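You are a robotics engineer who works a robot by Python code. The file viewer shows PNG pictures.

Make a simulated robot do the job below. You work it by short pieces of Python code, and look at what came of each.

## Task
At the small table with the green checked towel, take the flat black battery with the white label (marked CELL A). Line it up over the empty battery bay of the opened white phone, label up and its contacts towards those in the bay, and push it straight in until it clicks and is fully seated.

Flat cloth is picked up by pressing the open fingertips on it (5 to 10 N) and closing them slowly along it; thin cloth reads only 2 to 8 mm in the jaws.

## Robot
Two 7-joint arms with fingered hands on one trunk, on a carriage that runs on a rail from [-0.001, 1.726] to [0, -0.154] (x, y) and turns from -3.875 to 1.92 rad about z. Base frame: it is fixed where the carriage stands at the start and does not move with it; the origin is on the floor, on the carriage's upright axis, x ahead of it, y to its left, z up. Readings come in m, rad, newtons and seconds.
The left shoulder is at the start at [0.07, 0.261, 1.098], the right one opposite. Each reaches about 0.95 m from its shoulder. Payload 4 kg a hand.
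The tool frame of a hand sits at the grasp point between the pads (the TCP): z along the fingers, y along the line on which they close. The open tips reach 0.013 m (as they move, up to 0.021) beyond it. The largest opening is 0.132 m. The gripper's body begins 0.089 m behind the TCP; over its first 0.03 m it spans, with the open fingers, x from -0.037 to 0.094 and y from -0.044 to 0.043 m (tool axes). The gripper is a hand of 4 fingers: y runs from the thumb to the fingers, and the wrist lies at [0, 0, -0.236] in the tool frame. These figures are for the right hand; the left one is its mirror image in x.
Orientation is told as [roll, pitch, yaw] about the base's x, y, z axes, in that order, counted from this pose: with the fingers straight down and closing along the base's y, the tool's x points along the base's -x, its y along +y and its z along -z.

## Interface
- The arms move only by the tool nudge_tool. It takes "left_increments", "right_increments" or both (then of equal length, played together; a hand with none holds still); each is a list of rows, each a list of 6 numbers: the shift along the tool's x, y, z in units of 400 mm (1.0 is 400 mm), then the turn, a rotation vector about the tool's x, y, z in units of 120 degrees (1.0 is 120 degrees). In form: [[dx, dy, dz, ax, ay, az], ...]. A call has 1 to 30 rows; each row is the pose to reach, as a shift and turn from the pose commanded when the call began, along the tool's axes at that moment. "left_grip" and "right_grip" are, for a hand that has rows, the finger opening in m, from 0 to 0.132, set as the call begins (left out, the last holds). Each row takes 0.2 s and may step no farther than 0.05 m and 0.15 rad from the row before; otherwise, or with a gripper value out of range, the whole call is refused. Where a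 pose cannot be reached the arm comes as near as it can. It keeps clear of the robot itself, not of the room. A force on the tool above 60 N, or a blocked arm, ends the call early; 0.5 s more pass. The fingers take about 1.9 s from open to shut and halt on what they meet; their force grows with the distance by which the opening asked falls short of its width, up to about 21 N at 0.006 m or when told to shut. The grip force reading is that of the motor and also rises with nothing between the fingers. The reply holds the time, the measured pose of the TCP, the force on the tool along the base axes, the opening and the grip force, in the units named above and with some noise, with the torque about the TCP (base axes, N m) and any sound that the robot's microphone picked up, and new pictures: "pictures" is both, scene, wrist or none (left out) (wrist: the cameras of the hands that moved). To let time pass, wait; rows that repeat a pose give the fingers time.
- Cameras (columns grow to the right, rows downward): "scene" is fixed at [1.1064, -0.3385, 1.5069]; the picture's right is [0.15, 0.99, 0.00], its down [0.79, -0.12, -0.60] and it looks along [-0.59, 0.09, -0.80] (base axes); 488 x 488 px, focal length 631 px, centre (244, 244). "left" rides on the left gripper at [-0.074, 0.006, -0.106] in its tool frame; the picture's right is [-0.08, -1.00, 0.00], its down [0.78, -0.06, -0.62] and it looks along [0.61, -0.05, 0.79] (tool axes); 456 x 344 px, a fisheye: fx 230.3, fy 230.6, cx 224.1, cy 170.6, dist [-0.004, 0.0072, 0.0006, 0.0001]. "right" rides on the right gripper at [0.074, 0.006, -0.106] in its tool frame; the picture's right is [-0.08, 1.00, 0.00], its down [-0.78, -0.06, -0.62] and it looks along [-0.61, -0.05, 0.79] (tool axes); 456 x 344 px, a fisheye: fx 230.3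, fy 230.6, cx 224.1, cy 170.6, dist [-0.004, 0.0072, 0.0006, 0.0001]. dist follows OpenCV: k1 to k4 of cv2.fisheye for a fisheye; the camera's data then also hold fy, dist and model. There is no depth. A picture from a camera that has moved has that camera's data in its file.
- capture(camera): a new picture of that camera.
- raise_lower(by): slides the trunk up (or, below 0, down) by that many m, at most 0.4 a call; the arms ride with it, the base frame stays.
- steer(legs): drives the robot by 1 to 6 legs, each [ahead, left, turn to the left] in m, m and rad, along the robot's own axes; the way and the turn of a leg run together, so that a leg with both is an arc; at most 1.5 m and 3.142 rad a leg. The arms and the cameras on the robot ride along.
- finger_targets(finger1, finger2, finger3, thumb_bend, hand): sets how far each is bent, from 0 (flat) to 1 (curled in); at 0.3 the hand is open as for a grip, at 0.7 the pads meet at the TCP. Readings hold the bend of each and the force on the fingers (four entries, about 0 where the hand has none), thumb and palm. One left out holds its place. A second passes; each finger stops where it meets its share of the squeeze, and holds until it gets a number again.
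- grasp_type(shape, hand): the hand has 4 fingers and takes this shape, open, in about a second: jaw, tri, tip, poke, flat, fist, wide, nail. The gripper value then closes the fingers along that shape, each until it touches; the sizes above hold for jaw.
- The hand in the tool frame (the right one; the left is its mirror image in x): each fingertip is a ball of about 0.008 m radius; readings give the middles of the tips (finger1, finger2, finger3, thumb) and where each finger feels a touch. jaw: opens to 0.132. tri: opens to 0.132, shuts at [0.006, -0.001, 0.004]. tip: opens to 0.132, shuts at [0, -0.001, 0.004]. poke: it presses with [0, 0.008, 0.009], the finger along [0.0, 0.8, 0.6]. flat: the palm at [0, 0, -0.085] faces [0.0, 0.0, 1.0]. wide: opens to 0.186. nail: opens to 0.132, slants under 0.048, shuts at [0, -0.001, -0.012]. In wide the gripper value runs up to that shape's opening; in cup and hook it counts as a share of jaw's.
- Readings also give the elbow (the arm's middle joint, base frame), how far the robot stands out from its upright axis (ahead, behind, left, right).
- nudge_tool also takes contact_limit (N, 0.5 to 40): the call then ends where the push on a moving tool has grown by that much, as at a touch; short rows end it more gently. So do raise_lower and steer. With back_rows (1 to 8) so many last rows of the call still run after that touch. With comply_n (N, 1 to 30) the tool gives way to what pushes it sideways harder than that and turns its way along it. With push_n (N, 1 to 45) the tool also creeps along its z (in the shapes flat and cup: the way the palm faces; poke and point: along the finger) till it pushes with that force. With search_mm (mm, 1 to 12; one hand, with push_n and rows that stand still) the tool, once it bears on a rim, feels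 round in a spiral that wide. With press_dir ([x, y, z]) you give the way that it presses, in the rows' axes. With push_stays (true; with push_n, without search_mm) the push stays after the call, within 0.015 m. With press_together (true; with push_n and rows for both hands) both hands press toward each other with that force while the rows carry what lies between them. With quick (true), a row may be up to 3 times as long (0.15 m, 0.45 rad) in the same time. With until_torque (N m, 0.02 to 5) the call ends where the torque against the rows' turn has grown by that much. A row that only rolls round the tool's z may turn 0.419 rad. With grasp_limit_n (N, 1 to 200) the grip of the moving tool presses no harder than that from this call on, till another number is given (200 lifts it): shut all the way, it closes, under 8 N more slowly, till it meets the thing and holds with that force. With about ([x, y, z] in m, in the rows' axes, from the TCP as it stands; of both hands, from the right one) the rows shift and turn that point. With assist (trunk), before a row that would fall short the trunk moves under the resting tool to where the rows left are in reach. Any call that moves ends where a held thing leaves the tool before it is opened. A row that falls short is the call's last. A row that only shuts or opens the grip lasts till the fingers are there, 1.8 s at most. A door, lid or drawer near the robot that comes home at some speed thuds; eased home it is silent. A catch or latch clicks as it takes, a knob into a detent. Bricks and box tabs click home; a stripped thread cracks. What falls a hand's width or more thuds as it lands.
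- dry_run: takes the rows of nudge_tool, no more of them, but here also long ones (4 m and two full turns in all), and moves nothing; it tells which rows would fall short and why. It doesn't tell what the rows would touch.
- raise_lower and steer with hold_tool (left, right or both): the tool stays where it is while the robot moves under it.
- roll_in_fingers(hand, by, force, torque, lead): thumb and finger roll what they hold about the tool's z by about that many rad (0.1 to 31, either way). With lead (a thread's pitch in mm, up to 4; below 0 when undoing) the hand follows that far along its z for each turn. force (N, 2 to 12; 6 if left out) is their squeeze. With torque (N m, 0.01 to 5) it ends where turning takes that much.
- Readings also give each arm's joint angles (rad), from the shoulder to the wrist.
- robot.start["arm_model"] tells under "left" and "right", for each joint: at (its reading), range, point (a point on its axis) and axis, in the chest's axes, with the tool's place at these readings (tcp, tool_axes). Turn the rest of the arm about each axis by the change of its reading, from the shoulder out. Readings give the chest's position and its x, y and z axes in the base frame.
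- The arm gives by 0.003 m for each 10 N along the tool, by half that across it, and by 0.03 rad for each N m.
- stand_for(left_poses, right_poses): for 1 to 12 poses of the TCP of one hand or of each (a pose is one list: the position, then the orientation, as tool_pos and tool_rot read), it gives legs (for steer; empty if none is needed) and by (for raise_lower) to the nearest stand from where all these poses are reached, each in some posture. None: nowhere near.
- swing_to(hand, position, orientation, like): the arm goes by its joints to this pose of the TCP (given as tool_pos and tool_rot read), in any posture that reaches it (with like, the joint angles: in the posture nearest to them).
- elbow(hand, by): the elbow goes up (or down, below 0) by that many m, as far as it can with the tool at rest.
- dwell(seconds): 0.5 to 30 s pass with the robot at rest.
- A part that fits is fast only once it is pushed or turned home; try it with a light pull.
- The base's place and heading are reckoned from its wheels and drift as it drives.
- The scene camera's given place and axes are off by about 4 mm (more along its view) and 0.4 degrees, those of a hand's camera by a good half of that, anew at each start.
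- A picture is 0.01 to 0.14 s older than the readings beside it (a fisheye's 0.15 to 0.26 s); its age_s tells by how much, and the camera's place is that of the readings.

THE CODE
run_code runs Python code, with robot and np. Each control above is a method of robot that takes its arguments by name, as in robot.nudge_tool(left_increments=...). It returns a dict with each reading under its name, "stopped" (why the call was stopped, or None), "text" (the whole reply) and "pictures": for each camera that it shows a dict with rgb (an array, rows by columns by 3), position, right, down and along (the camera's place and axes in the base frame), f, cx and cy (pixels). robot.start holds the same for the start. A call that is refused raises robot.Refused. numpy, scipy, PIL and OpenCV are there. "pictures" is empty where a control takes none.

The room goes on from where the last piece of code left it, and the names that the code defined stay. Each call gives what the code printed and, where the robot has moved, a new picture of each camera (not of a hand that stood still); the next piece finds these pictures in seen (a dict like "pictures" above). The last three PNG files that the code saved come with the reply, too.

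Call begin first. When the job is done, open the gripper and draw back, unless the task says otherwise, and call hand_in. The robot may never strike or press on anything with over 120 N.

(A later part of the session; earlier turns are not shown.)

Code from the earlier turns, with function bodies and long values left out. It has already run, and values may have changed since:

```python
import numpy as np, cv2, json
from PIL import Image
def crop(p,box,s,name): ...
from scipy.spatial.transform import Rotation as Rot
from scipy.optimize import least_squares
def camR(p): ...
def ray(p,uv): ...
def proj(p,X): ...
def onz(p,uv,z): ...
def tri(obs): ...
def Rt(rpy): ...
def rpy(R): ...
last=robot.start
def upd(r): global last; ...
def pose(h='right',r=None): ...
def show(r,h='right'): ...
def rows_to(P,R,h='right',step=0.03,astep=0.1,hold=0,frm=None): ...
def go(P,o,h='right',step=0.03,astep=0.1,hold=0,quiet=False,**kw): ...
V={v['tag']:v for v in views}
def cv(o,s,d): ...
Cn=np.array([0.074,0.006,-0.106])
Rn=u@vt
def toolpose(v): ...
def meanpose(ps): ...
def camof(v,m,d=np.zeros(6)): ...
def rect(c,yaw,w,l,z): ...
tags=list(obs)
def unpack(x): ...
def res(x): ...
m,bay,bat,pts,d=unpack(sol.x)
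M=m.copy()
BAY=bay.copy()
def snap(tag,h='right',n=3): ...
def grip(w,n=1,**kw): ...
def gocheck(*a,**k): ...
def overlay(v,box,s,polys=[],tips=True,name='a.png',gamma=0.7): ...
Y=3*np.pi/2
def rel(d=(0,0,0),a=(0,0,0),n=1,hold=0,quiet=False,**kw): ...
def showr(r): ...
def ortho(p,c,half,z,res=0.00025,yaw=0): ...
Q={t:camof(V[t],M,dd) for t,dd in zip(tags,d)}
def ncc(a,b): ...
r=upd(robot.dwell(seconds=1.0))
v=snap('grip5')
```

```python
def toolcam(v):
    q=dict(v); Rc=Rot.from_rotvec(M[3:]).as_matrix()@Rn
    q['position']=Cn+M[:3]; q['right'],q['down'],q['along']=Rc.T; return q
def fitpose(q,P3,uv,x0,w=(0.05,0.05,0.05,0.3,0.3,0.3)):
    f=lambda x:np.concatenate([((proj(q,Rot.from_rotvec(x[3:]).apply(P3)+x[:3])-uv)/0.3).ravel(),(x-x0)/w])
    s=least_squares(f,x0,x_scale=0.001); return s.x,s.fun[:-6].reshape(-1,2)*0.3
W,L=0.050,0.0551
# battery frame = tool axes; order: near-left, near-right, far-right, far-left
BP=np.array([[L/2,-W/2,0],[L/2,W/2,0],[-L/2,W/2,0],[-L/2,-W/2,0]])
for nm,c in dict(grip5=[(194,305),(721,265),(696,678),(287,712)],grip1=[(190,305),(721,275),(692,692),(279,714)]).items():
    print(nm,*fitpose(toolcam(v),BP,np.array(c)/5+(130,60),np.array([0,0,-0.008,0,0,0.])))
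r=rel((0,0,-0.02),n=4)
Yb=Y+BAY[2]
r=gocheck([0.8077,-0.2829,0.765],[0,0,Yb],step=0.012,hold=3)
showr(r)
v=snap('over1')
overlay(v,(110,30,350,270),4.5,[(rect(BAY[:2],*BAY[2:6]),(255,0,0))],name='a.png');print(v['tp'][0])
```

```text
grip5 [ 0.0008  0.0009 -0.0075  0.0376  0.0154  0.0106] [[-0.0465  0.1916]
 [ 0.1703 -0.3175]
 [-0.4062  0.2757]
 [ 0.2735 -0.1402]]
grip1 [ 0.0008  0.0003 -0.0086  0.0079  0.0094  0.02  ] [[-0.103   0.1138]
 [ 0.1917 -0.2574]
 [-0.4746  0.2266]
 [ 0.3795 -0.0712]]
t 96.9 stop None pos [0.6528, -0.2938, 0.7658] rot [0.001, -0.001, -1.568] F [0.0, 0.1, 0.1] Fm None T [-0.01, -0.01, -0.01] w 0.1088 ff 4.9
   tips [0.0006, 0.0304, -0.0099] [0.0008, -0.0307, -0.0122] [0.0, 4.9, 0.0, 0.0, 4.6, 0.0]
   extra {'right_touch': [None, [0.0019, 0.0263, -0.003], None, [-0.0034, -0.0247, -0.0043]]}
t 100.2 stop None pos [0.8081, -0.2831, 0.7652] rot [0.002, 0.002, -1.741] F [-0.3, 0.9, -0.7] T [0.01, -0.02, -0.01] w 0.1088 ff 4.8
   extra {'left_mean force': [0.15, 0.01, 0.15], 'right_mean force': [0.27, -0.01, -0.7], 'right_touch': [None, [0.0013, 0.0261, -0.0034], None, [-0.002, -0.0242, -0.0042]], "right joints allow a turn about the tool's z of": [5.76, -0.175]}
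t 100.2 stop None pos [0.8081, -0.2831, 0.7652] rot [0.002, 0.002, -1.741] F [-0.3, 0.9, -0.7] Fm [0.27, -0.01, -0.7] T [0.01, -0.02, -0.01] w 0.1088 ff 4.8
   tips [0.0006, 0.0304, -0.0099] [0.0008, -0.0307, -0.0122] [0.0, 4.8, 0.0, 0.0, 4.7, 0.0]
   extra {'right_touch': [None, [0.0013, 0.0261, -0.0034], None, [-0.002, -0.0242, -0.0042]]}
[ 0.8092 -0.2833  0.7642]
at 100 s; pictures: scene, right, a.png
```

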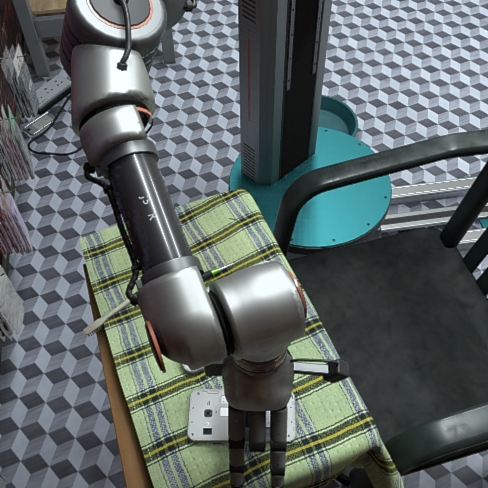

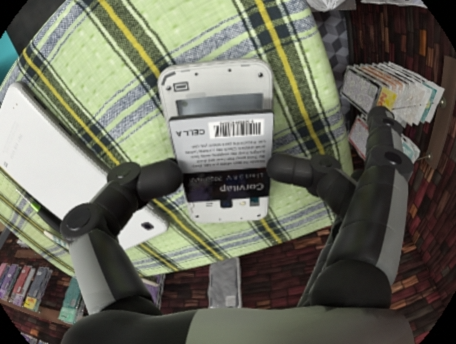

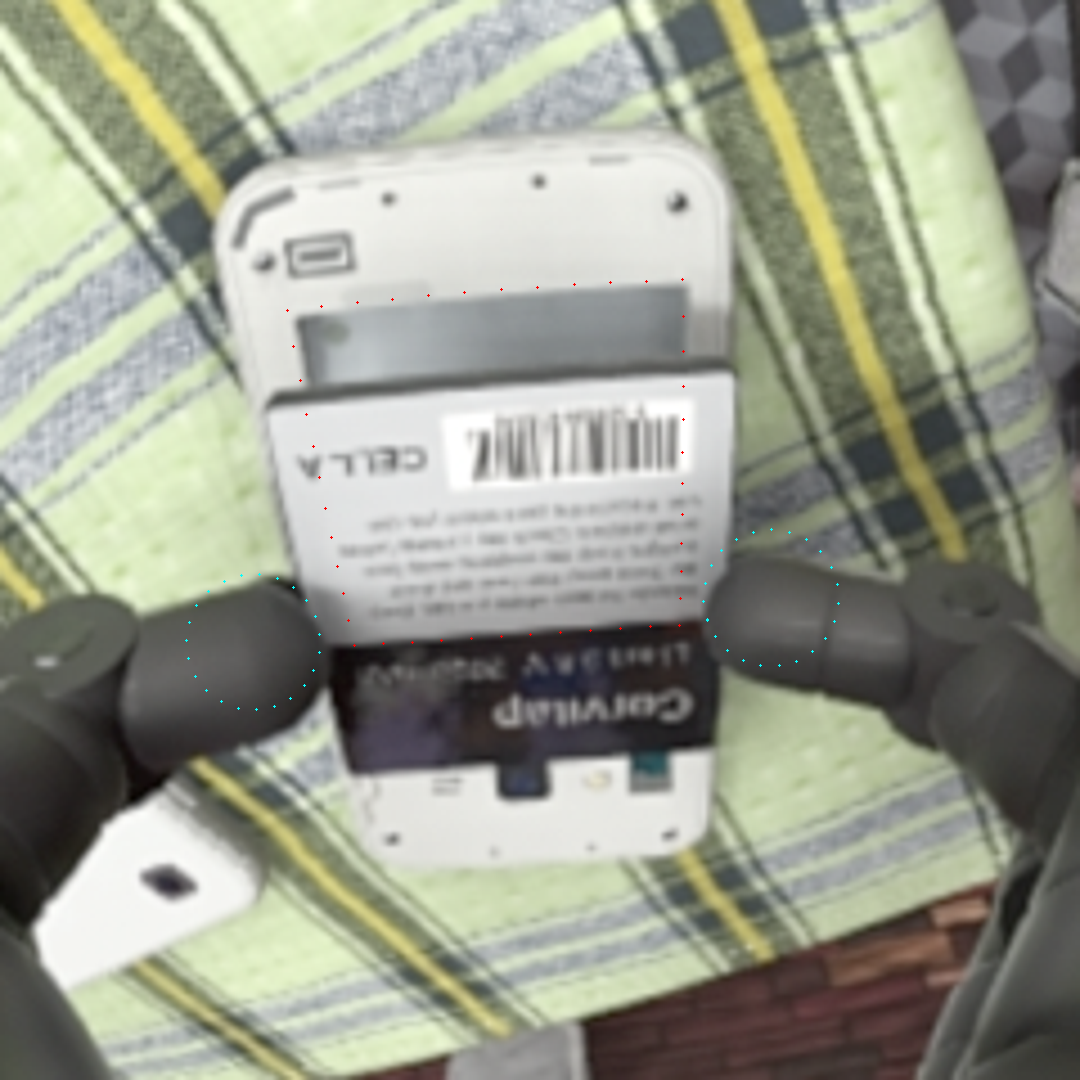

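```python
Rg=Rt([0,0,Yb]); Cg=np.array([BAY[0],BAY[1],BAY[5]])
PH={n:Rg.T@(p-Cg) for n,p in pts.items() if n[0] in 'csd'}
for n,uv in cv((130,50),5,dict(s6=(313,103),s5=(766,109),d6=(440,76),d5=(604,70))).items():
    PH[n]=Rg.T@(onz(Q['bay90b'],uv,BAY[5])-Cg)
for n in PH: PH[n][2]=0
print({n:np.round(p[:2]*1000,1) for n,p in PH.items()})
def phonefit(v,o,z=0.024):
    x,e=fitpose(toolcam(v),np.array([PH[n] for n in o]),np.array(list(o.values())),np.array([0,0,z,0,0,0.]),w=(0.05,0.05,0.05,0.004,0.004,0.3))
    print('bay in tool',x,'rms',np.sqrt((e**2).mean())); return x,e
x,e=phonefit(v,cv((110,30),4.5,dict(s3=(264,263),s4=(677,203),d2=(388,199),d1=(539,182),c3=(297,316),c4=(687,287),s5=(392,839),s6=(670,834),d5=(494,852),d6=(591,847))))
print(e.T)
# sub-pixel edge fit of the battery
from scipy.ndimage import map_coordinates, gaussian_filter
def edgepts(v,q,A,B,pol,n=14,rng=2.0,t0=0.1,t1=0.9,mode='grad'):
    g=gaussian_filter(v['rgb'].astype(float).mean(2),0.5); out=[]
    for t in np.linspace(t0,t1,n):
        p=proj(q,A+(B-A)*t); dd=proj(q,A+(B-A)*(t+0.01))-p; dd/=np.linalg.norm(dd); nn=np.array([dd[1],-dd[0]])
        s=np.arange(-rng,rng+.01,0.1); prof=0
        for k in (-1,0,1):
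            P=p+s[:,None]*nn+k*dd; prof=prof+map_coordinates(g,[P[:,1]-0.5,P[:,0]-0.5],order=3)/3
        gr=np.gradient(prof)*pol if mode=='grad' else -prof
        i=np.argmax(gr)
        if 0<i<len(s)-1: out.append((t,p+s[i]*nn,nn,gr[i]))
    return out
xb=np.array([0.0008,0.0009,-0.0075,0.0376,0.0154,0.0106])
im=overlay(v,(160,100,290,215),9,tips=False,name='a.png',gamma=1.0)
```

```text
{'c1': array([-28.3,  26. ]), 'c2': array([-28.3, -26. ]), 'c3': array([ 28.3, -26. ]), 'c4': array([28.3, 26. ]), 's1': array([-31.9,  28.3]), 's2': array([-22. , -31.3]), 's3': array([ 36.4, -28.7]), 's4': array([39.7, 24.8]), 'd1': array([43.6,  7.5]), 'd2': array([ 43.1, -11.4]), 'd3': array([-50.8,  -4.3]), 'd4': array([-15.8, -30.6]), 's6': array([-78.5,  25. ]), 's5': array([-74.9, -28.3]), 'd6': array([-80.4,  10. ]), 'd5': array([-80.,  -9.])}
bay in tool [-0.0012 -0.0008  0.0235  0.0014 -0.0019  0.0017] rms 0.1883174252916247
[[ 0.2722  0.0336  0.1582 -0.121  -0.4803  0.0787 -0.1629  0.0065 -0.0027  0.2414]
 [ 0.0218  0.2287 -0.099  -0.0828  0.1977 -0.1501 -0.1639  0.2626 -0.2072 -0.0532]]
at 100 s; pictures: a.png
```

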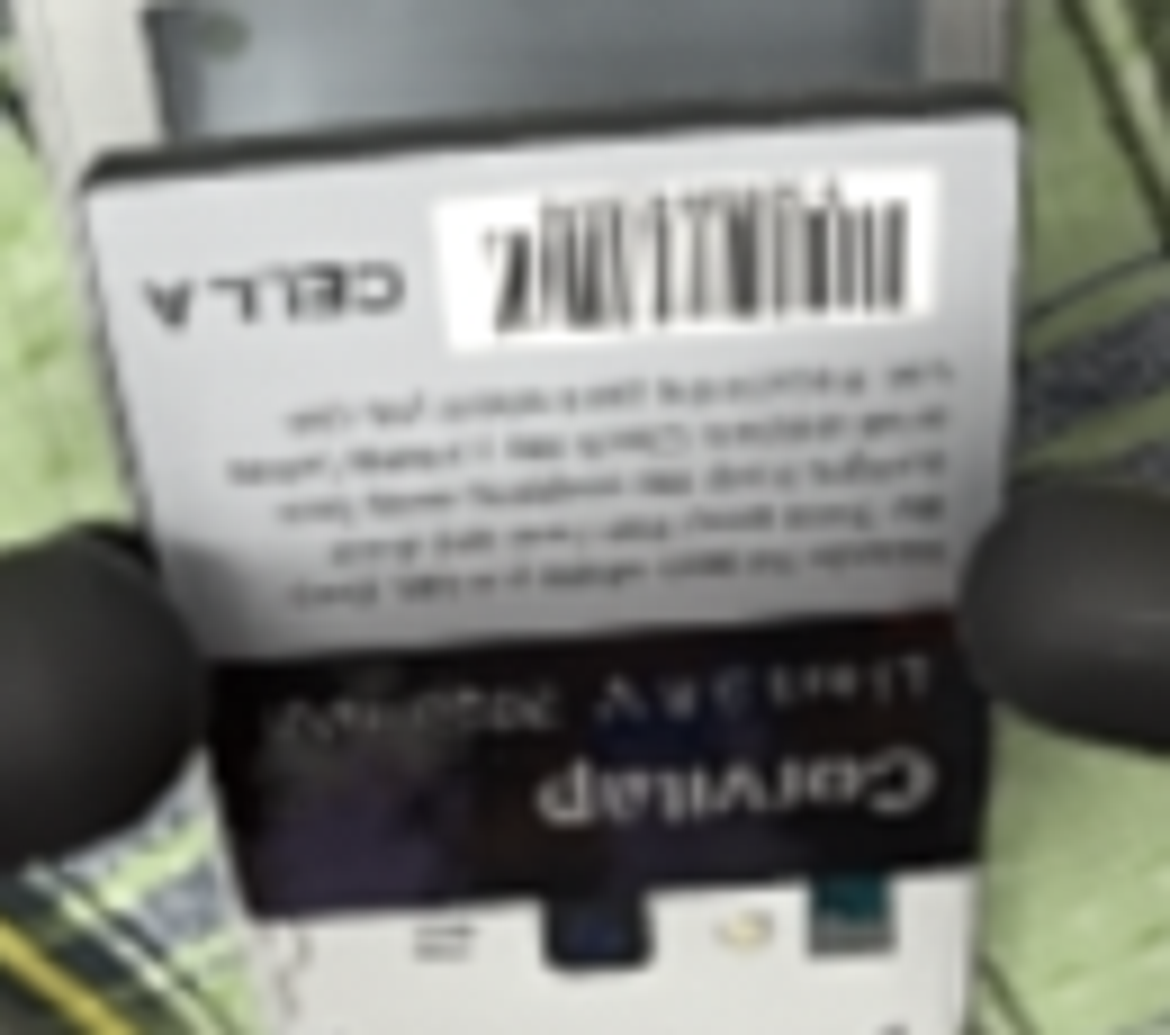

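```python
def batfit(v,x0,W=0.050,L=0.0551,fixtilt=None,freeL=False,verbose=True):
    q=toolcam(v)
    def corners(x,W,L):
        P=np.array([[L/2,-W/2,0],[L/2,W/2,0],[-L/2,W/2,0],[-L/2,-W/2,0]]); return Rot.from_rotvec(x[3:6]).apply(P)+x[:3]
    x=np.array(list(x0)+[L])
    for it in range(3):
        C=corners(x,W,x[6]); E=[]
        # normal points outward (clockwise order in the picture)
        for (i,j,pol,t0,t1,mode) in [(0,1,-1,0.08,0.92,'grad'),(1,2,1,0.05,0.33,'min'),(1,2,1,0.8,0.95,'grad'),(2,3,1,0.06,0.94,'grad'),(3,0,1,0.05,0.2,'grad'),(3,0,1,0.67,0.95,'min')]:
            for t,p,nn,g in edgepts(v,q,C[i],C[j],pol,n=12 if t1-t0>0.5 else 6,t0=t0,t1=t1,mode=mode,rng=1.5): E.append((i,j,t,p,nn))
        def f(x):
            C=corners(x,W,x[6]); r=[np.dot(proj(q,C[i]+(C[j]-C[i])*t)-p,nn)/0.3 for i,j,t,p,nn in E]
            r+=[(x[6]-L)/(0.01 if freeL else 1e-5)]
            if fixtilt is not None: r+=list((x[3:5]-fixtilt)/0.002)
            return np.array(r)
        s=least_squares(f,x,x_scale=0.001,loss='soft_l1'); x=s.x
    if verbose: print(v['tag'],x,'rms',np.sqrt(np.mean(s.fun**2))*0.3,len(E))
    return x
for t in ('pre3','grip1'):
    x0=np.array([0.001,0.0,-0.0086,0,0,0.02]) if t=='grip1' else np.array([0.001,-0.0003,-0.0086,0,0,0.012])
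    batfit(V[t],x0); batfit(V[t],x0,fixtilt=np.zeros(2),freeL=True)
for t in ('grip3','grip5'): xb2=batfit(V[t],xb)
print(fitpose(toolcam(v),BP,np.array([(82,187),(1020,112),(982,865),(248,918)])/9+(160,100),xb))
```

```text
pre3 [ 0.001  -0.0009 -0.0092  0.0051  0.0169  0.0275  0.0551] rms 0.19076739489902297 48
pre3 [ 0.0012 -0.0009 -0.0092  0.0004  0.0007  0.0262  0.0544] rms 0.19578579015226924 48
grip1 [ 0.0011  0.0002 -0.0095  0.0086  0.0141  0.0255  0.0551] rms 0.23279712044174142 48
grip1 [ 0.0013  0.0002 -0.0096  0.0008  0.      0.0235  0.0544] rms 0.21462327105277093 48
grip3 [ 0.0014  0.0009 -0.0087  0.0285  0.0221  0.0127  0.0551] rms 0.2615011210226919 47
grip5 [ 0.0014  0.0008 -0.0086  0.0251  0.0213  0.0119  0.0551] rms 0.2546988082281573 48
(array([ 0.0005,  0.0007, -0.0067,  0.0246, -0.001 ,  0.0057]), array([[-0.1302, -0.0672],
       [ 0.1101, -0.0435],
       [-0.3211,  0.0665],
       [ 0.3424,  0.0524]]))
at 100 s; pictures: none, as the robot has not moved
```

```python
r=rel((-0.0022,-0.0016,0.021),(-0.026,-0.008,-0.0095),n=7,hold=3,contact_limit=3)
v=snap('over2')
overlay(v,(140,60,310,250),6,tips=False,name='a.png',gamma=1.0);print(v['tp'][0])
```

```text
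t 102.4 stop None pos [0.8069, -0.2847, 0.7449] rot [0.029, -0.006, -1.741] F [0.5, -0.7, -0.9] Fm [0.11, -0.11, -0.7] T [0.02, -0.01, -0.02] w 0.1088 ff 4.4
   tips [0.0006, 0.0304, -0.0099] [0.0008, -0.0307, -0.0122] [0.1, 4.7, 0.0, 0.0, 4.7, 0.0]
   extra {'right_touch': [None, [0.0027, 0.0263, -0.003], None, [-0.0024, -0.0249, -0.004]]}
[ 0.8075 -0.2856  0.7442]
at 102 s; pictures: scene, right, a.png
```

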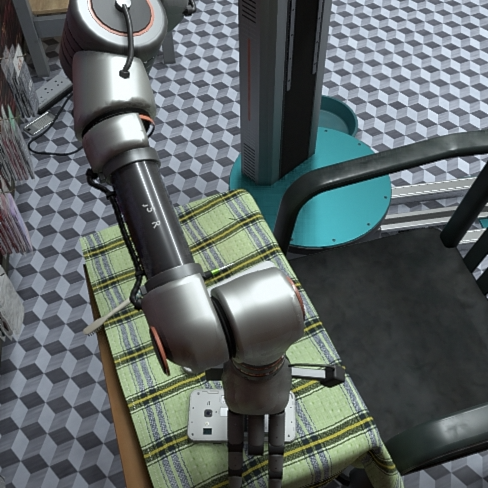

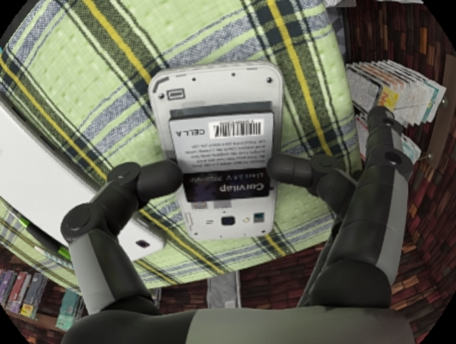

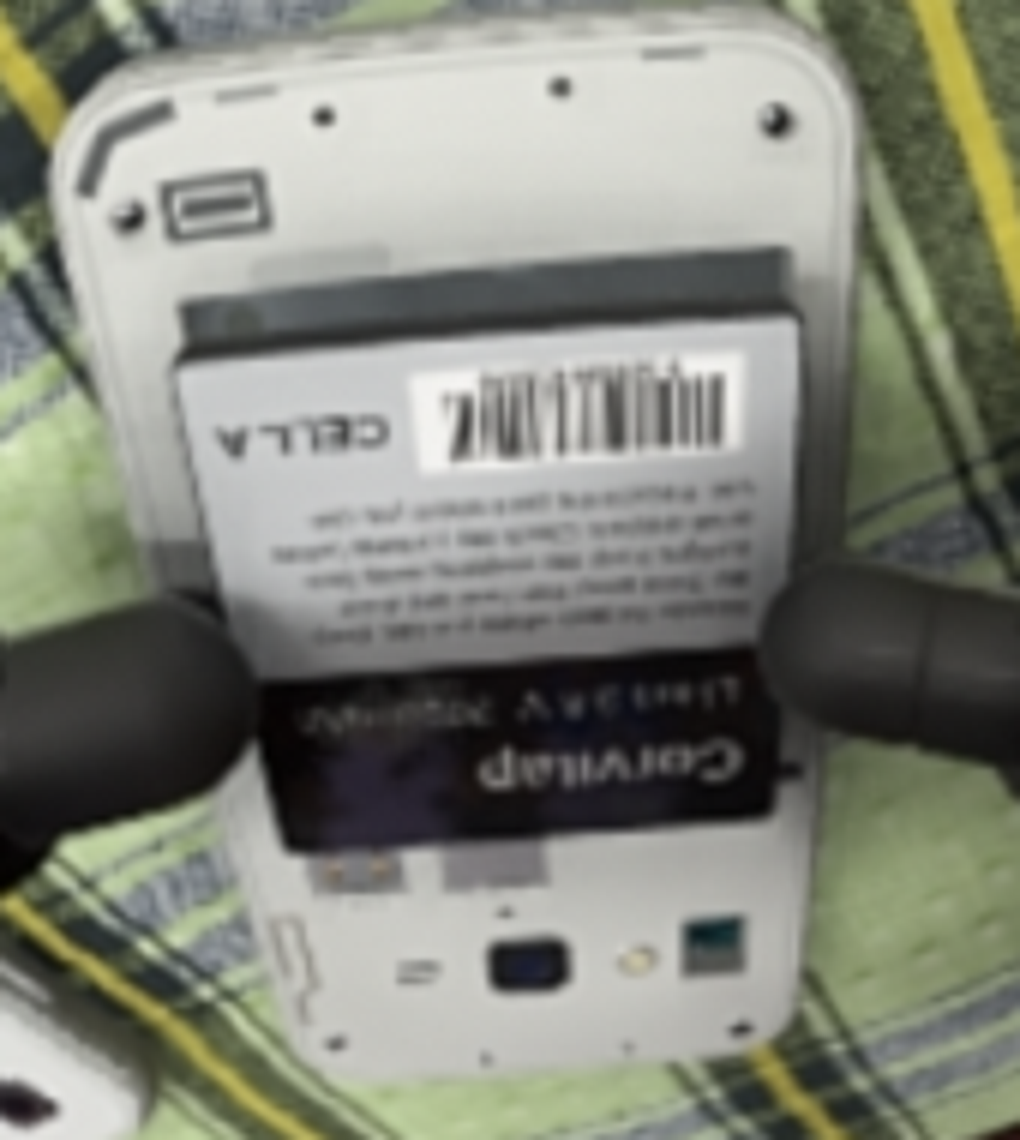

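```python
def phonefit(v,o,z=0.024,tilt=(0,0),wt=0.004):
    x,e=fitpose(toolcam(v),np.array([PH[n] for n in o]),np.array(list(o.values())),np.array([0,0,z,tilt[0],tilt[1],0.]),w=(0.05,0.05,0.05,wt,wt,0.3))
    print('bay in tool',x,'rms',np.sqrt((e**2).mean())); return x,e
o=cv((140,60),6,dict(s3=(128,218),s4=(778,121),d2=(323,116),d1=(560,87),c3=(180,302),c4=(790,247),s5=(336,1043),s6=(741,1028),d5=(486,1059),d6=(629,1047),d3=(505,912),s1=(790,769)))
xp,e=phonefit(v,o,0.003,(0.026,0.008)); print(e.T)
xb3=batfit(v,xb)
xb4,_=fitpose(toolcam(v),BP,np.array([(174,367),(802,317),(773,814),(286,855)])/6+(140,60),xb); print(xb4)
def relb(xp,xb):
    Rp=Rot.from_rotvec(xp[3:6]); return Rp.inv().apply(xb[:3]-xp[:3])*1000,(Rp.inv()*Rot.from_rotvec(xb[3:6])).as_rotvec()
print(relb(xp,xb3),relb(xp,xb4))
```

```text
bay in tool [0.0017 0.0007 0.0026 0.0297 0.008  0.0006] rms 0.20188831340175878
[[ 0.2576 -0.1651  0.0419  0.1134 -0.3652  0.0023  0.3259  0.0183  0.1891 -0.026  -0.0202 -0.2862]
 [ 0.0697 -0.0164 -0.2218 -0.1229 -0.1167  0.173   0.0255  0.0557 -0.3766  0.0319 -0.0011  0.5018]]
over2 [ 0.0016  0.0009 -0.0089  0.0308  0.0255  0.0113  0.0551] rms 0.2544691802779312 48
[ 0.0005  0.0008 -0.0069  0.0399  0.0071  0.0092]
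(array([  0.0282,  -0.1491, -11.4563]), array([0.0011, 0.0176, 0.0104])) (array([-1.1413, -0.1744, -9.4964]), array([ 0.0102, -0.0008,  0.0086]))
at 102 s; pictures: none, as the robot has not moved
```

```python
r=rel((0.0004,0.0,0.004),(0,0,-0.009),n=4,hold=2,contact_limit=2.5)
v=snap('over3')
overlay(v,(140,60,310,250),6,tips=False,name='a.png',gamma=1.0);print(v['tp'][0])
```

```text
t 103.8 stop None pos [0.8063, -0.2837, 0.7406] rot [0.028, -0.006, -1.734] F [-0.6, 0.0, 0.1] Fm [-0.05, 0.28, -0.52] T [-0.03, 0.03, -0.01] w 0.1088 ff 5.3
   tips [0.0006, 0.0304, -0.0099] [0.0008, -0.0307, -0.0122] [0.0, 4.8, 0.1, 0.0, 4.7, 0.1]
   extra {'right_touch': [None, [0.002, 0.0257, -0.0026], None, [-0.0015, -0.0256, -0.0043]]}
[ 0.8053 -0.285   0.7402]
at 104 s; pictures: scene, right, a.png
```

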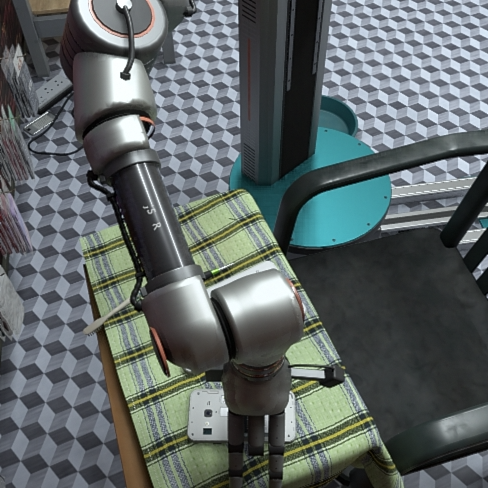

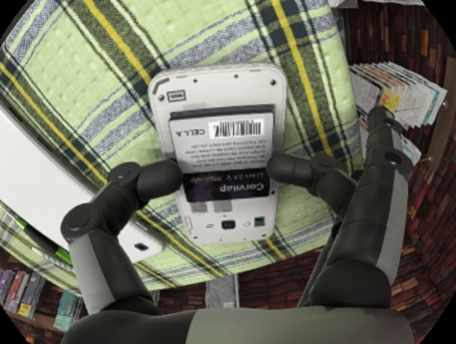

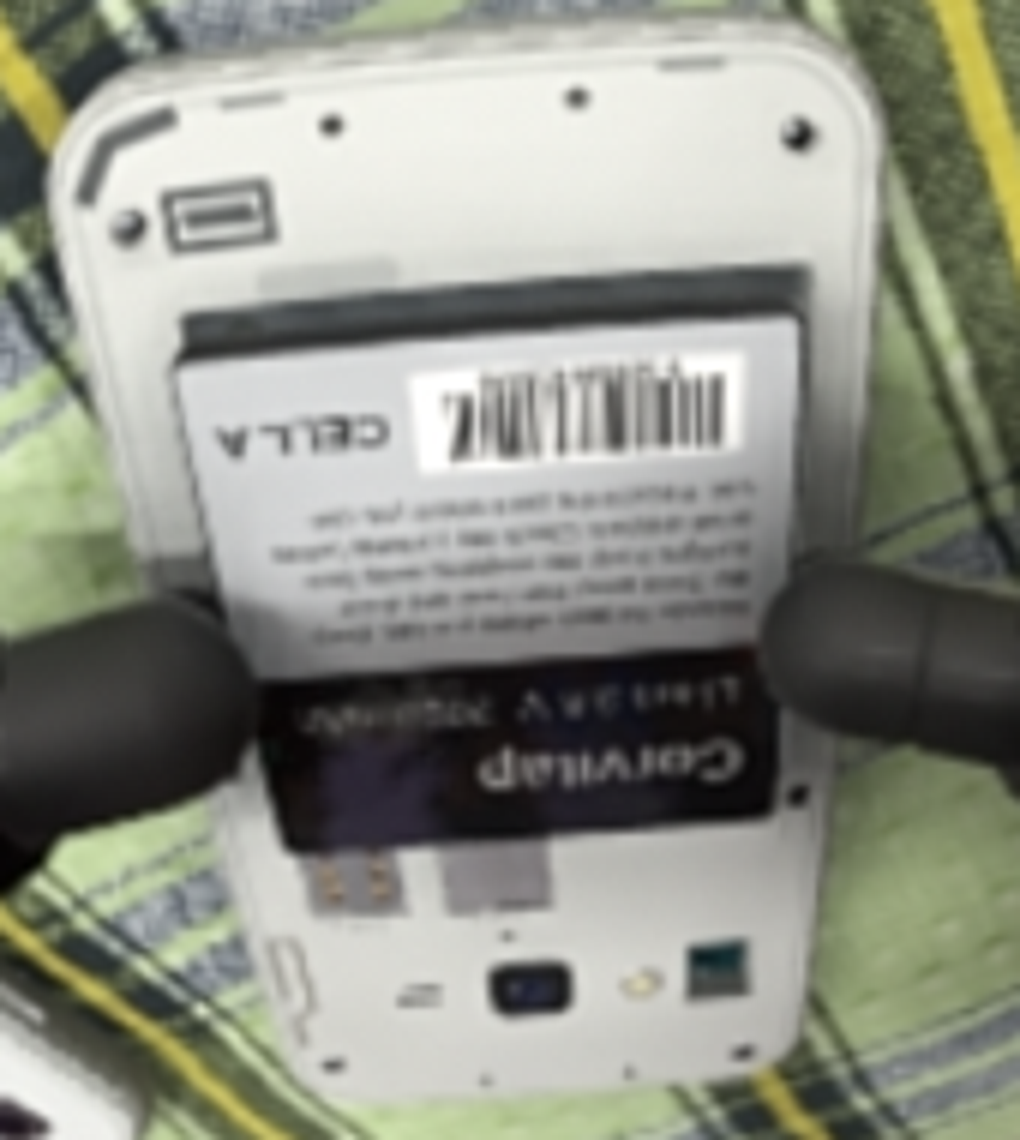

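```python
o=cv((140,60),6,dict(s3=(128,228),s4=(798,134),d2=(331,125),d1=(577,97),c3=(181,317),c4=(811,264),s5=(334,1065),s6=(742,1053),d5=(486,1081),d6=(630,1072),d3=(507,936),s1=(797,795)))
xp,e=phonefit(v,o,-0.001,(0.028,0.008)); print(e.T)
print(relb(xp,xb3),relb(xp,xb4))
```

```text
bay in tool [ 0.0018  0.0014 -0.0013  0.0313  0.007   0.0101] rms 0.20097886339739554
[[ 0.2536  0.1034  0.0186 -0.0215 -0.3964 -0.2434  0.1446  0.3039  0.0261 -0.013  -0.0841  0.0009]
 [ 0.119   0.1825 -0.2384 -0.0175 -0.4085  0.283   0.1399 -0.105  -0.1673 -0.1804  0.0269  0.3356]]
(array([-0.1107, -0.7186, -7.6029]), array([-0.0004,  0.0185,  0.0008])) (array([-1.2786, -0.7296, -5.642 ]), array([ 0.0086,  0.0001, -0.001 ]))
at 104 s; pictures: none, as the robot has not moved
```

```python
r=rel((0.0003,0.0006,0.0),n=1,hold=1)
r=rel((0,0,0.006),n=12,contact_limit=2.0)
r=upd(robot.dwell(seconds=0.5)); showr(r)
v=snap('over4')
overlay(v,(140,60,310,250),6,tips=False,name='a.png',gamma=1.0);print(v['tp'][0])
```

```text
t 104.3 stop None pos [0.8071, -0.2854, 0.7395] rot [0.028, -0.006, -1.734] F [-0.3, -0.1, -0.6] Fm None T [0.02, 0.02, 0.0] w 0.1088 ff 4.7
   tips [0.0006, 0.0304, -0.0099] [0.0008, -0.0307, -0.0122] [0.0, 4.8, 0.1, 0.0, 4.7, 0.0]
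   extra {'right_touch': [None, [0.0022, 0.0265, -0.0028], None, [-0.0023, -0.0248, -0.0037]]}
t 106.9 stop stopped in row 10 (right hand): the force on the tool changed by as much as was asked; the commanded pose now lies on the row's line, as far along as the tool got pos [0.8059, -0.2839, 0.7373] rot [0.028, -0.006, -1.734] F [-1.5, -0.6, 1.1] Fm None T [0.02, -0.01, -0.01] w 0.1116 ff 5.4
   tips [0.0006, 0.0304, -0.0099] [0.0008, -0.0307, -0.0122] [0.0, 4.6, 0.0, 0.1, 5.7, 0.0]
   extra {'right_touch': [None, [0.0013, 0.0258, -0.0031], None, [-0.0021, -0.0263, -0.0032]], 'stopped in row 10 (right hand)': "the force on the tool changed by as much as was asked; the commanded pose now lies on the row's line, as far along as the tool got"}
t 107.4 stop None pos [0.8059, -0.284, 0.7373] rot [0.028, -0.006, -1.734] F [1.1, 0.2, -0.1] Fm [0.01, -0.14, 0.61] T [0.0, 0.03, 0.03] w 0.1145 ff 5.3
   tips [0.0006, 0.0304, -0.0099] [0.0008, -0.0307, -0.0122] [0.0, 4.5, 0.0, 0.0, 5.6, 0.0]
   extra {'right_touch': [None, [0.0024, 0.026, -0.0024], None, [-0.0017, -0.0264, -0.0044]]}
[ 0.8059 -0.2848  0.7348]
at 107 s; pictures: scene, right, a.png
```

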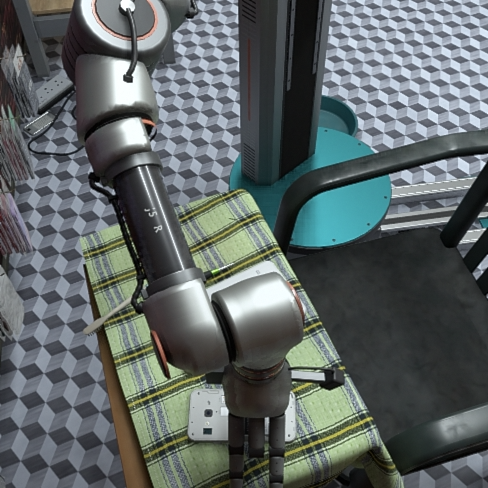

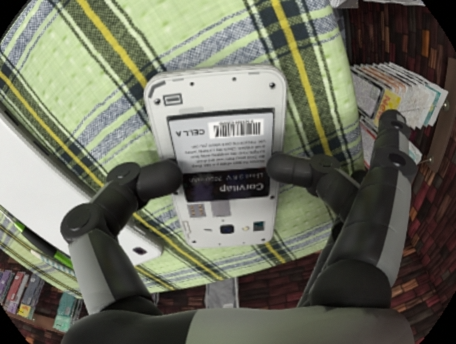

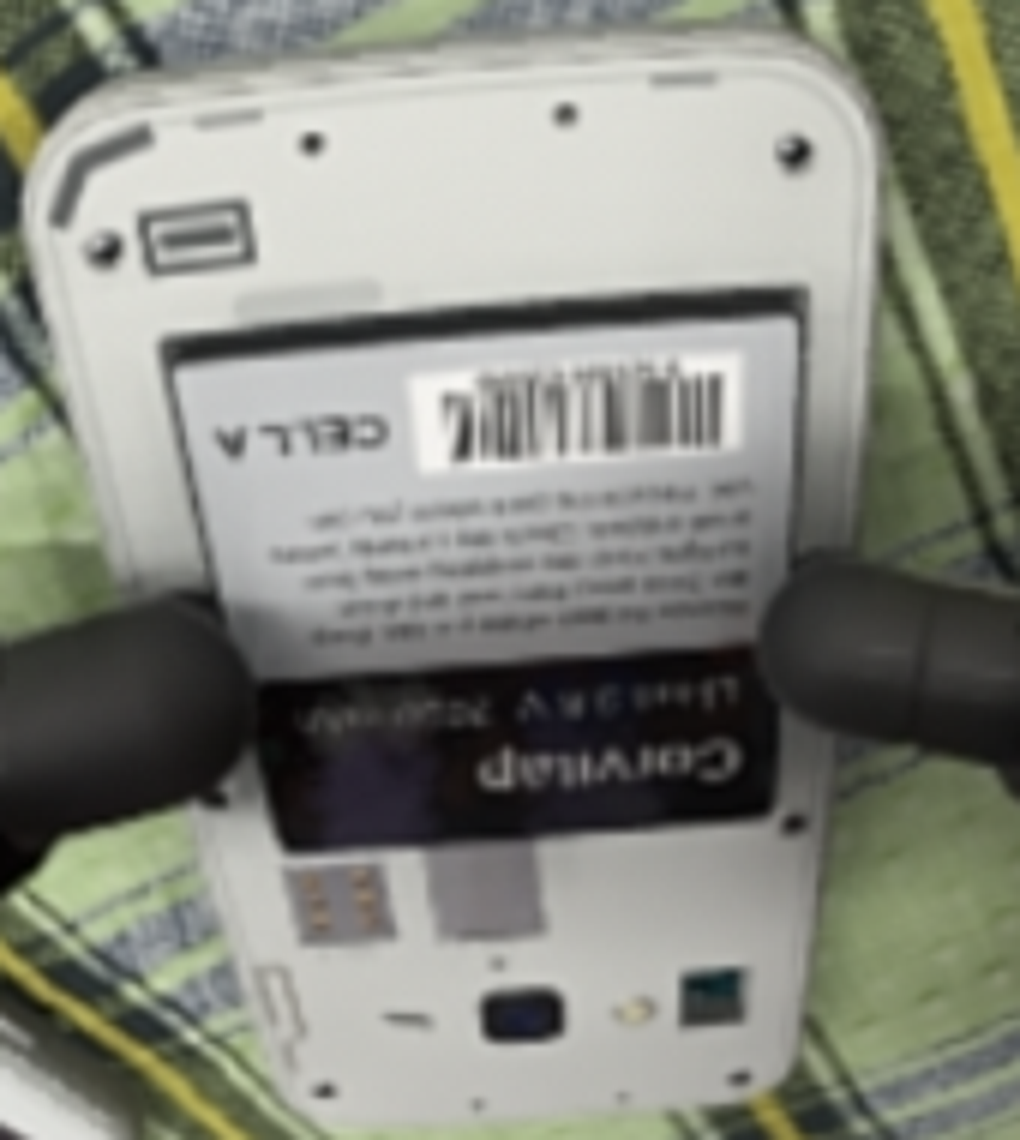

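```python
o=cv((140,60),6,dict(s3=(104,249),s4=(794,153),d2=(312,143),d1=(565,115),c3=(161,339),c4=(808,286),s5=(325,1090),s6=(739,1077),d5=(477,1104),d6=(623,1098),d3=(498,963),s1=(795,823)))
xp,e=phonefit(v,o,-0.005,(0.028,0.008)); print(e.T)
print(relb(xp,xb3),relb(xp,xb4)); print(last['right_fingertips'])
overlay(v,(160,100,290,135),9,tips=False,name='a.png',gamma=0.6);
```

```text
bay in tool [ 0.0015  0.0003 -0.0051  0.0289  0.0077  0.01  ] rms 0.22150077456199993
[[ 0.4219  0.1899  0.0394  0.1171 -0.5546 -0.2834  0.0437  0.0468  0.2268  0.1468 -0.0238 -0.3249]
 [ 0.2151 -0.0134 -0.1418 -0.1577 -0.1877  0.1848  0.035   0.0848  0.0992 -0.3609 -0.0179  0.2596]]
(array([ 0.1508,  0.4366, -3.8446]), array([0.002 , 0.0177, 0.001 ])) (array([-1.0186,  0.4208, -1.8846]), array([ 0.011 , -0.0007, -0.0008]))
[[0.0234, 0.0955, -0.0064], [0.0006, 0.0304, -0.0099], [-0.0237, 0.0899, -0.0018], [0.0008, -0.0307, -0.0122]]
at 107 s; pictures: a.png
```

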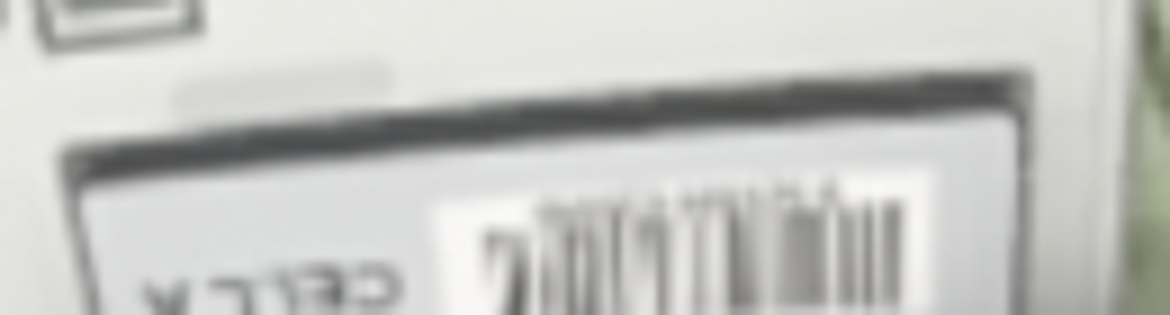

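```python
r=rel(n=5,push_n=2)
r=rel(n=8,right_grip=0.049,push_n=2)
print(r['text'])
v=snap('rel1')
overlay(v,(140,60,310,250),6,tips=False,name='a.png',gamma=1.0);print(v['tp'][0])
```

```text
t 108.6 stop None pos [0.806, -0.2846, 0.7363] rot [0.026, -0.007, -1.734] F [0.0, 0.1, 2.0] Fm [0.08, -0.02, 1.08] T [0.01, 0.01, 0.03] w 0.1144 ff 5.6
   tips [0.0006, 0.0304, -0.0099] [0.0008, -0.0307, -0.0122] [0.0, 4.8, 0.1, 0.0, 6.3, 0.0]
   extra {'right_touch': [None, [0.0022, 0.0263, -0.0025], None, [-0.0011, -0.0266, -0.0039]]}
t 111.3 stop None pos [0.8066, -0.284, 0.7382] rot [0.026, -0.008, -1.734] F [-0.4, 0.0, 2.1] Fm [-0.26, 0.29, 2.34] T [-0.01, -0.01, -0.01] w 0.0504 ff 0.0
   tips [-0.0001, 0.034, -0.0082] [-0.0001, -0.0348, -0.0122] [0.1, 1.0, 0.0, 0.0, 1.0, 0.1]
   extra {'right_touch': [None, [0.0032, 0.0308, -0.0012], None, [0.0043, -0.0296, -0.0019]]}
t: 111.3
left_tool_pos: [0.4581, 0.2522, 1.1203]
left_tool_rot: [0.0, -0.001, 0.604]
left_wrist_force: [-1.1, -0.3, 0.7]
left_mean force: [-0.04, -0.01, 0.07]
left_wrist_torque: [0.03, 0.02, 0.0]
left_grip_width: 0.1318
left_finger_force: 0.0
left_shape: jaw
left_bend: [0.3, 0.3, 0.3, 0.3]
left_finger forces: [0.0, 0.1, 0.0, 0.1, 0.0, 0.0]
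left_fingertips: [[-0.0233, 0.074, 0.0049], [-0.001, 0.0741, 0.0052], [0.0232, 0.0738, 0.0047], [0.0001, -0.0753, 0.0039]]
left_joint angles: [1.997, 0.049, -1.522, 1.101, -1.215, 1.819, -0.464]
left_elbow: [0.1974, 0.4376, 1.2658]
right_tool_pos: [0.8066, -0.284, 0.7382]
right_tool_rot: [0.026, -0.008, -1.734]
right_wrist_force: [-0.4, 0.0, 2.1]
right_mean force: [-0.26, 0.29, 2.34]
right_wrist_torque: [-0.01, -0.01, -0.01]
right_grip_width: 0.0504
right_finger_force: 0.0
right_shape: nail
right_bend: [0.08, 0.57, 0.15, 0.42]
right_finger forces: [0.1, 1.0, 0.0, 0.0, 1.0, 0.1]
right_fingertips: [[0.0244, 0.096, -0.007], [-0.0001, 0.034, -0.0082], [-0.0237, 0.0899, -0.0018], [-0.0001, -0.0348, -0.0122]]
right_touch: [-, [0.0032, 0.0308, -0.0012], -, [0.0043, -0.0296, -0.0019]]
right_joint angles: [1.574, 1.292, -2.059, 0.993, -1.309, 1.148, -2.724]
right_elbow: [0.5112, -0.3904, 1.0947]
right joints allow a turn about the tool's z of: [5.76, -0.175]
trunk travel left (down, up): [-0.587, 0.353]
robot x, y, heading: [-0.002, -0.0031, 0.599]
stands out: [1.198, 0.307, 1.663, 0.795]
chest position: [-0.0007, 0.0003, 1.1085]
chest axes: [[0.8233, 0.5675, 0.0002], [-0.5675, 0.8233, -0.0003], [-0.0004, 0.0001, 1.0]]
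[ 0.8067 -0.2846  0.7363]
at 111 s; pictures: scene, right, a.png
```

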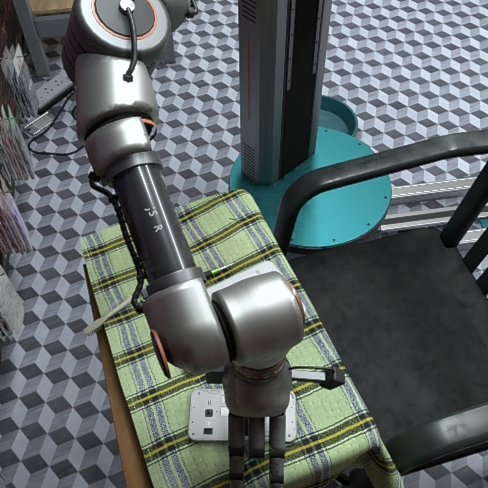

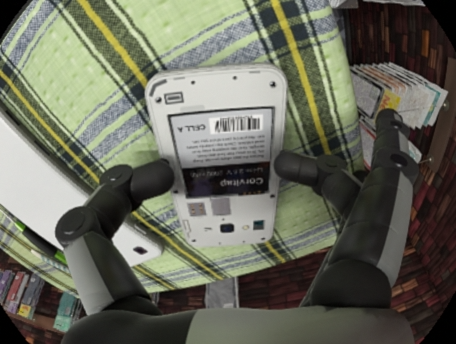

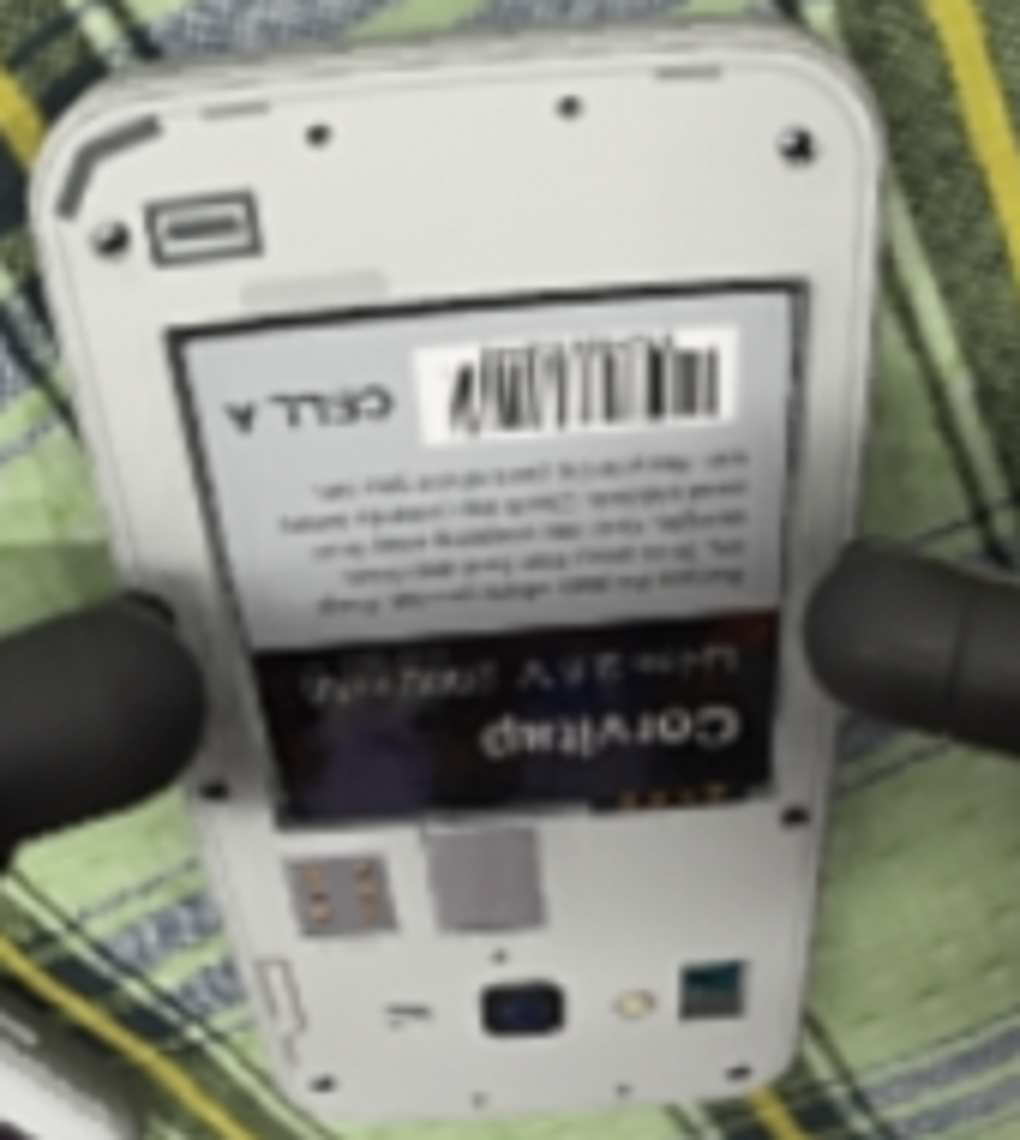

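```python
r=rel((0,0,-0.012),n=4)
r=gocheck([0.8065,-0.284,0.785],[0,0,Yb+0.005],step=0.012,hold=2)
v=snap('in1')
overlay(v,(150,40,300,200),6,tips=False,name='a.png',gamma=1.0)
r=upd(robot.grasp_type(shape='poke',hand='right')); r=upd(robot.dwell(seconds=1.5)); showr(r); print(r['right_fingertips'],r['right_bend'])
```

```text
t 112.6 stop None pos [0.8068, -0.285, 0.7487] rot [0.026, -0.008, -1.734] F [-0.1, -0.3, 0.2] Fm None T [-0.02, 0.0, 0.02] w 0.0497 ff 0.0
   tips [0.0003, 0.0332, -0.0101] [0.0001, -0.0338, -0.0117] [0.0, 0.1, 0.0, 0.0, 0.1, 0.0]
t 114.0 stop None pos [0.806, -0.2832, 0.7843] rot [0.004, 0.003, -1.734] F [-1.0, -0.7, 0.6] T [-0.02, 0.02, -0.03] w 0.0497 ff 0.1
   extra {'left_mean force': [0.05, 0.2, 0.07], 'right_mean force': [0.27, 0.08, 0.55], "right joints allow a turn about the tool's z of": [5.76, -0.175]}
t 117.1 stop None pos [0.8057, -0.2833, 0.7841] rot [0.002, 0.001, -1.734] F [-0.1, -0.2, 1.0] Fm [-0.1, 0.09, -0.02] T [-0.03, 0.0, 0.03] w 0.0001 ff 0.0
   tips [0.0, 0.0108, -0.033] [-0.0003, 0.0007, 0.0034] [0.0, 0.1, 0.1, 0.1, 0.0, 0.0]
[[0.0234, 0.011, -0.033], [0.0, 0.0108, -0.033], [-0.0221, 0.0107, -0.033], [-0.0003, 0.0007, 0.0034]] [0.81, 0.8, 0.81, 0.34]
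at 117 s; pictures: scene, right, a.png
```

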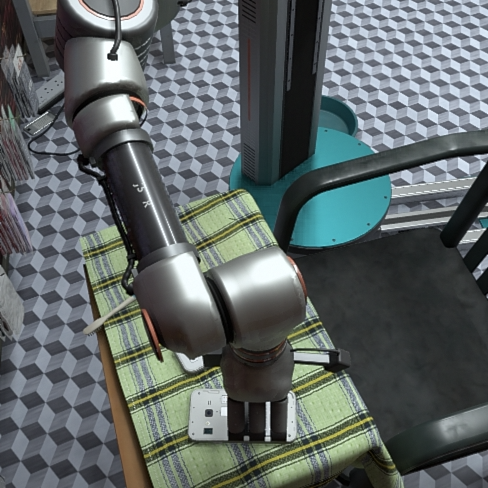

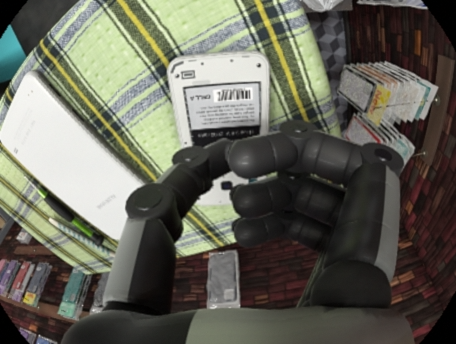

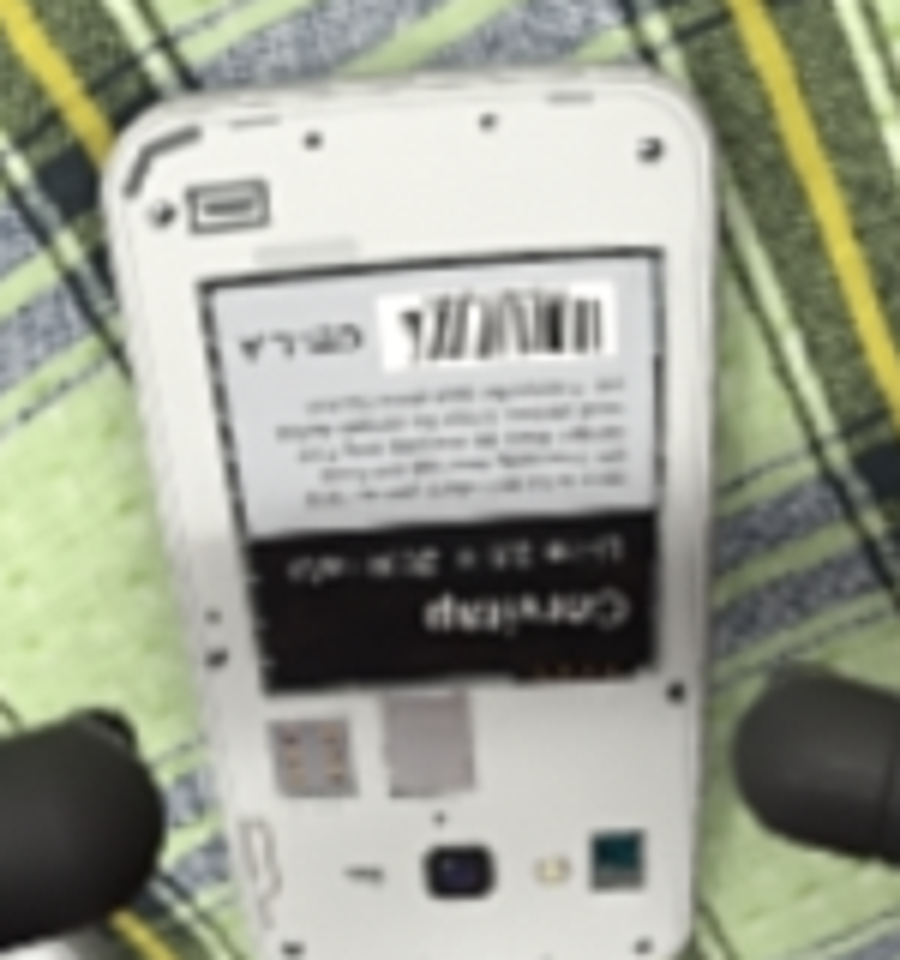

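```python
r=gocheck([0.8062,-0.283,0.759],[0,0,Yb+0.005],step=0.008,hold=2)
r=rel((0,0,0.012),n=16,contact_limit=2.0)
for F in (4,8,12):
    r=rel(n=8,push_n=F,press_dir=[0,0,1])
    if 'click' in r['text'].lower() or r['stopped']: print(r['text']); break
v=snap('press1')
overlay(v,(140,60,310,250),6,tips=False,name='a.png',gamma=1.0);
```

```text
t 118.4 stop None pos [0.8074, -0.2823, 0.7594] rot [0.002, 0.003, -1.743] F [-0.4, 0.1, 0.1] T [0.02, -0.01, -0.03] w 0.0001 ff 0.1
   extra {'left_mean force': [0.1, 0.09, -0.39], 'right_mean force': [0.18, 0.49, -0.16], "right joints allow a turn about the tool's z of": [5.76, -0.175]}
t 121.6 stop stopped in row 13 (right hand): the force on the tool changed by as much as was asked; the commanded pose now lies on the row's line, as far along as the tool got pos [0.8067, -0.2821, 0.7529] rot [0.002, 0.004, -1.743] F [-0.9, -0.3, 1.6] Fm None T [0.0, 0.0, 0.01] w 0.0001 ff 0.0
   tips [0.0, 0.0108, -0.033] [0.0005, 0.0, 0.004] [0.1, 0.0, 0.1, 0.1, 1.1, 0.0]
   extra {'right_touch': [None, None, None, [-0.0018, 0.0034, 0.0149]], 'heard': 'snap', 'stopped in row 13 (right hand)': "the force on the tool changed by as much as was asked; the commanded pose now lies on the row's line, as far along as the tool got"}
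t 123.7 stop None pos [0.807, -0.282, 0.7526] rot [0.002, 0.004, -1.743] F [-1.4, -0.4, 5.9] Fm [-0.5, -0.18, 3.39] T [0.0, 0.02, 0.01] w 0.0001 ff 0.0
   tips [0.0, 0.0108, -0.033] [0.0005, 0.0, 0.004] [0.1, 0.1, 0.0, 0.1, 5.6, 0.0]
   extra {'right_touch': [None, None, None, [-0.0021, 0.0026, 0.0136]]}
t 125.4 stop None pos [0.8069, -0.2817, 0.7526] rot [0.005, 0.004, -1.745] F [-1.2, -0.3, 9.1] Fm [-1.38, -0.99, 7.13] T [0.03, 0.0, -0.01] w 0.0001 ff 0.1
   tips [0.0, 0.0108, -0.033] [0.0005, 0.0, 0.004] [0.1, 0.0, 0.0, 0.0, 8.4, 0.0]
   extra {'right_touch': [None, None, None, [-0.0012, 0.0034, 0.0145]]}
t 127.4 stop None pos [0.8066, -0.2817, 0.7526] rot [0.006, 0.004, -1.745] F [-0.8, -1.3, 13.0] Fm [-1.83, -0.99, 11.07] T [-0.03, -0.07, 0.01] w 0.0001 ff 0.2
   tips [0.0, 0.0108, -0.033] [-0.0002, 0.0014, 0.0033] [0.1, 0.1, 0.0, 0.0, 12.4, 0.1]
   extra {'right_touch': [None, None, None, [-0.0017, 0.0027, 0.0142]]}
at 127 s; pictures: scene, right, a.png
```

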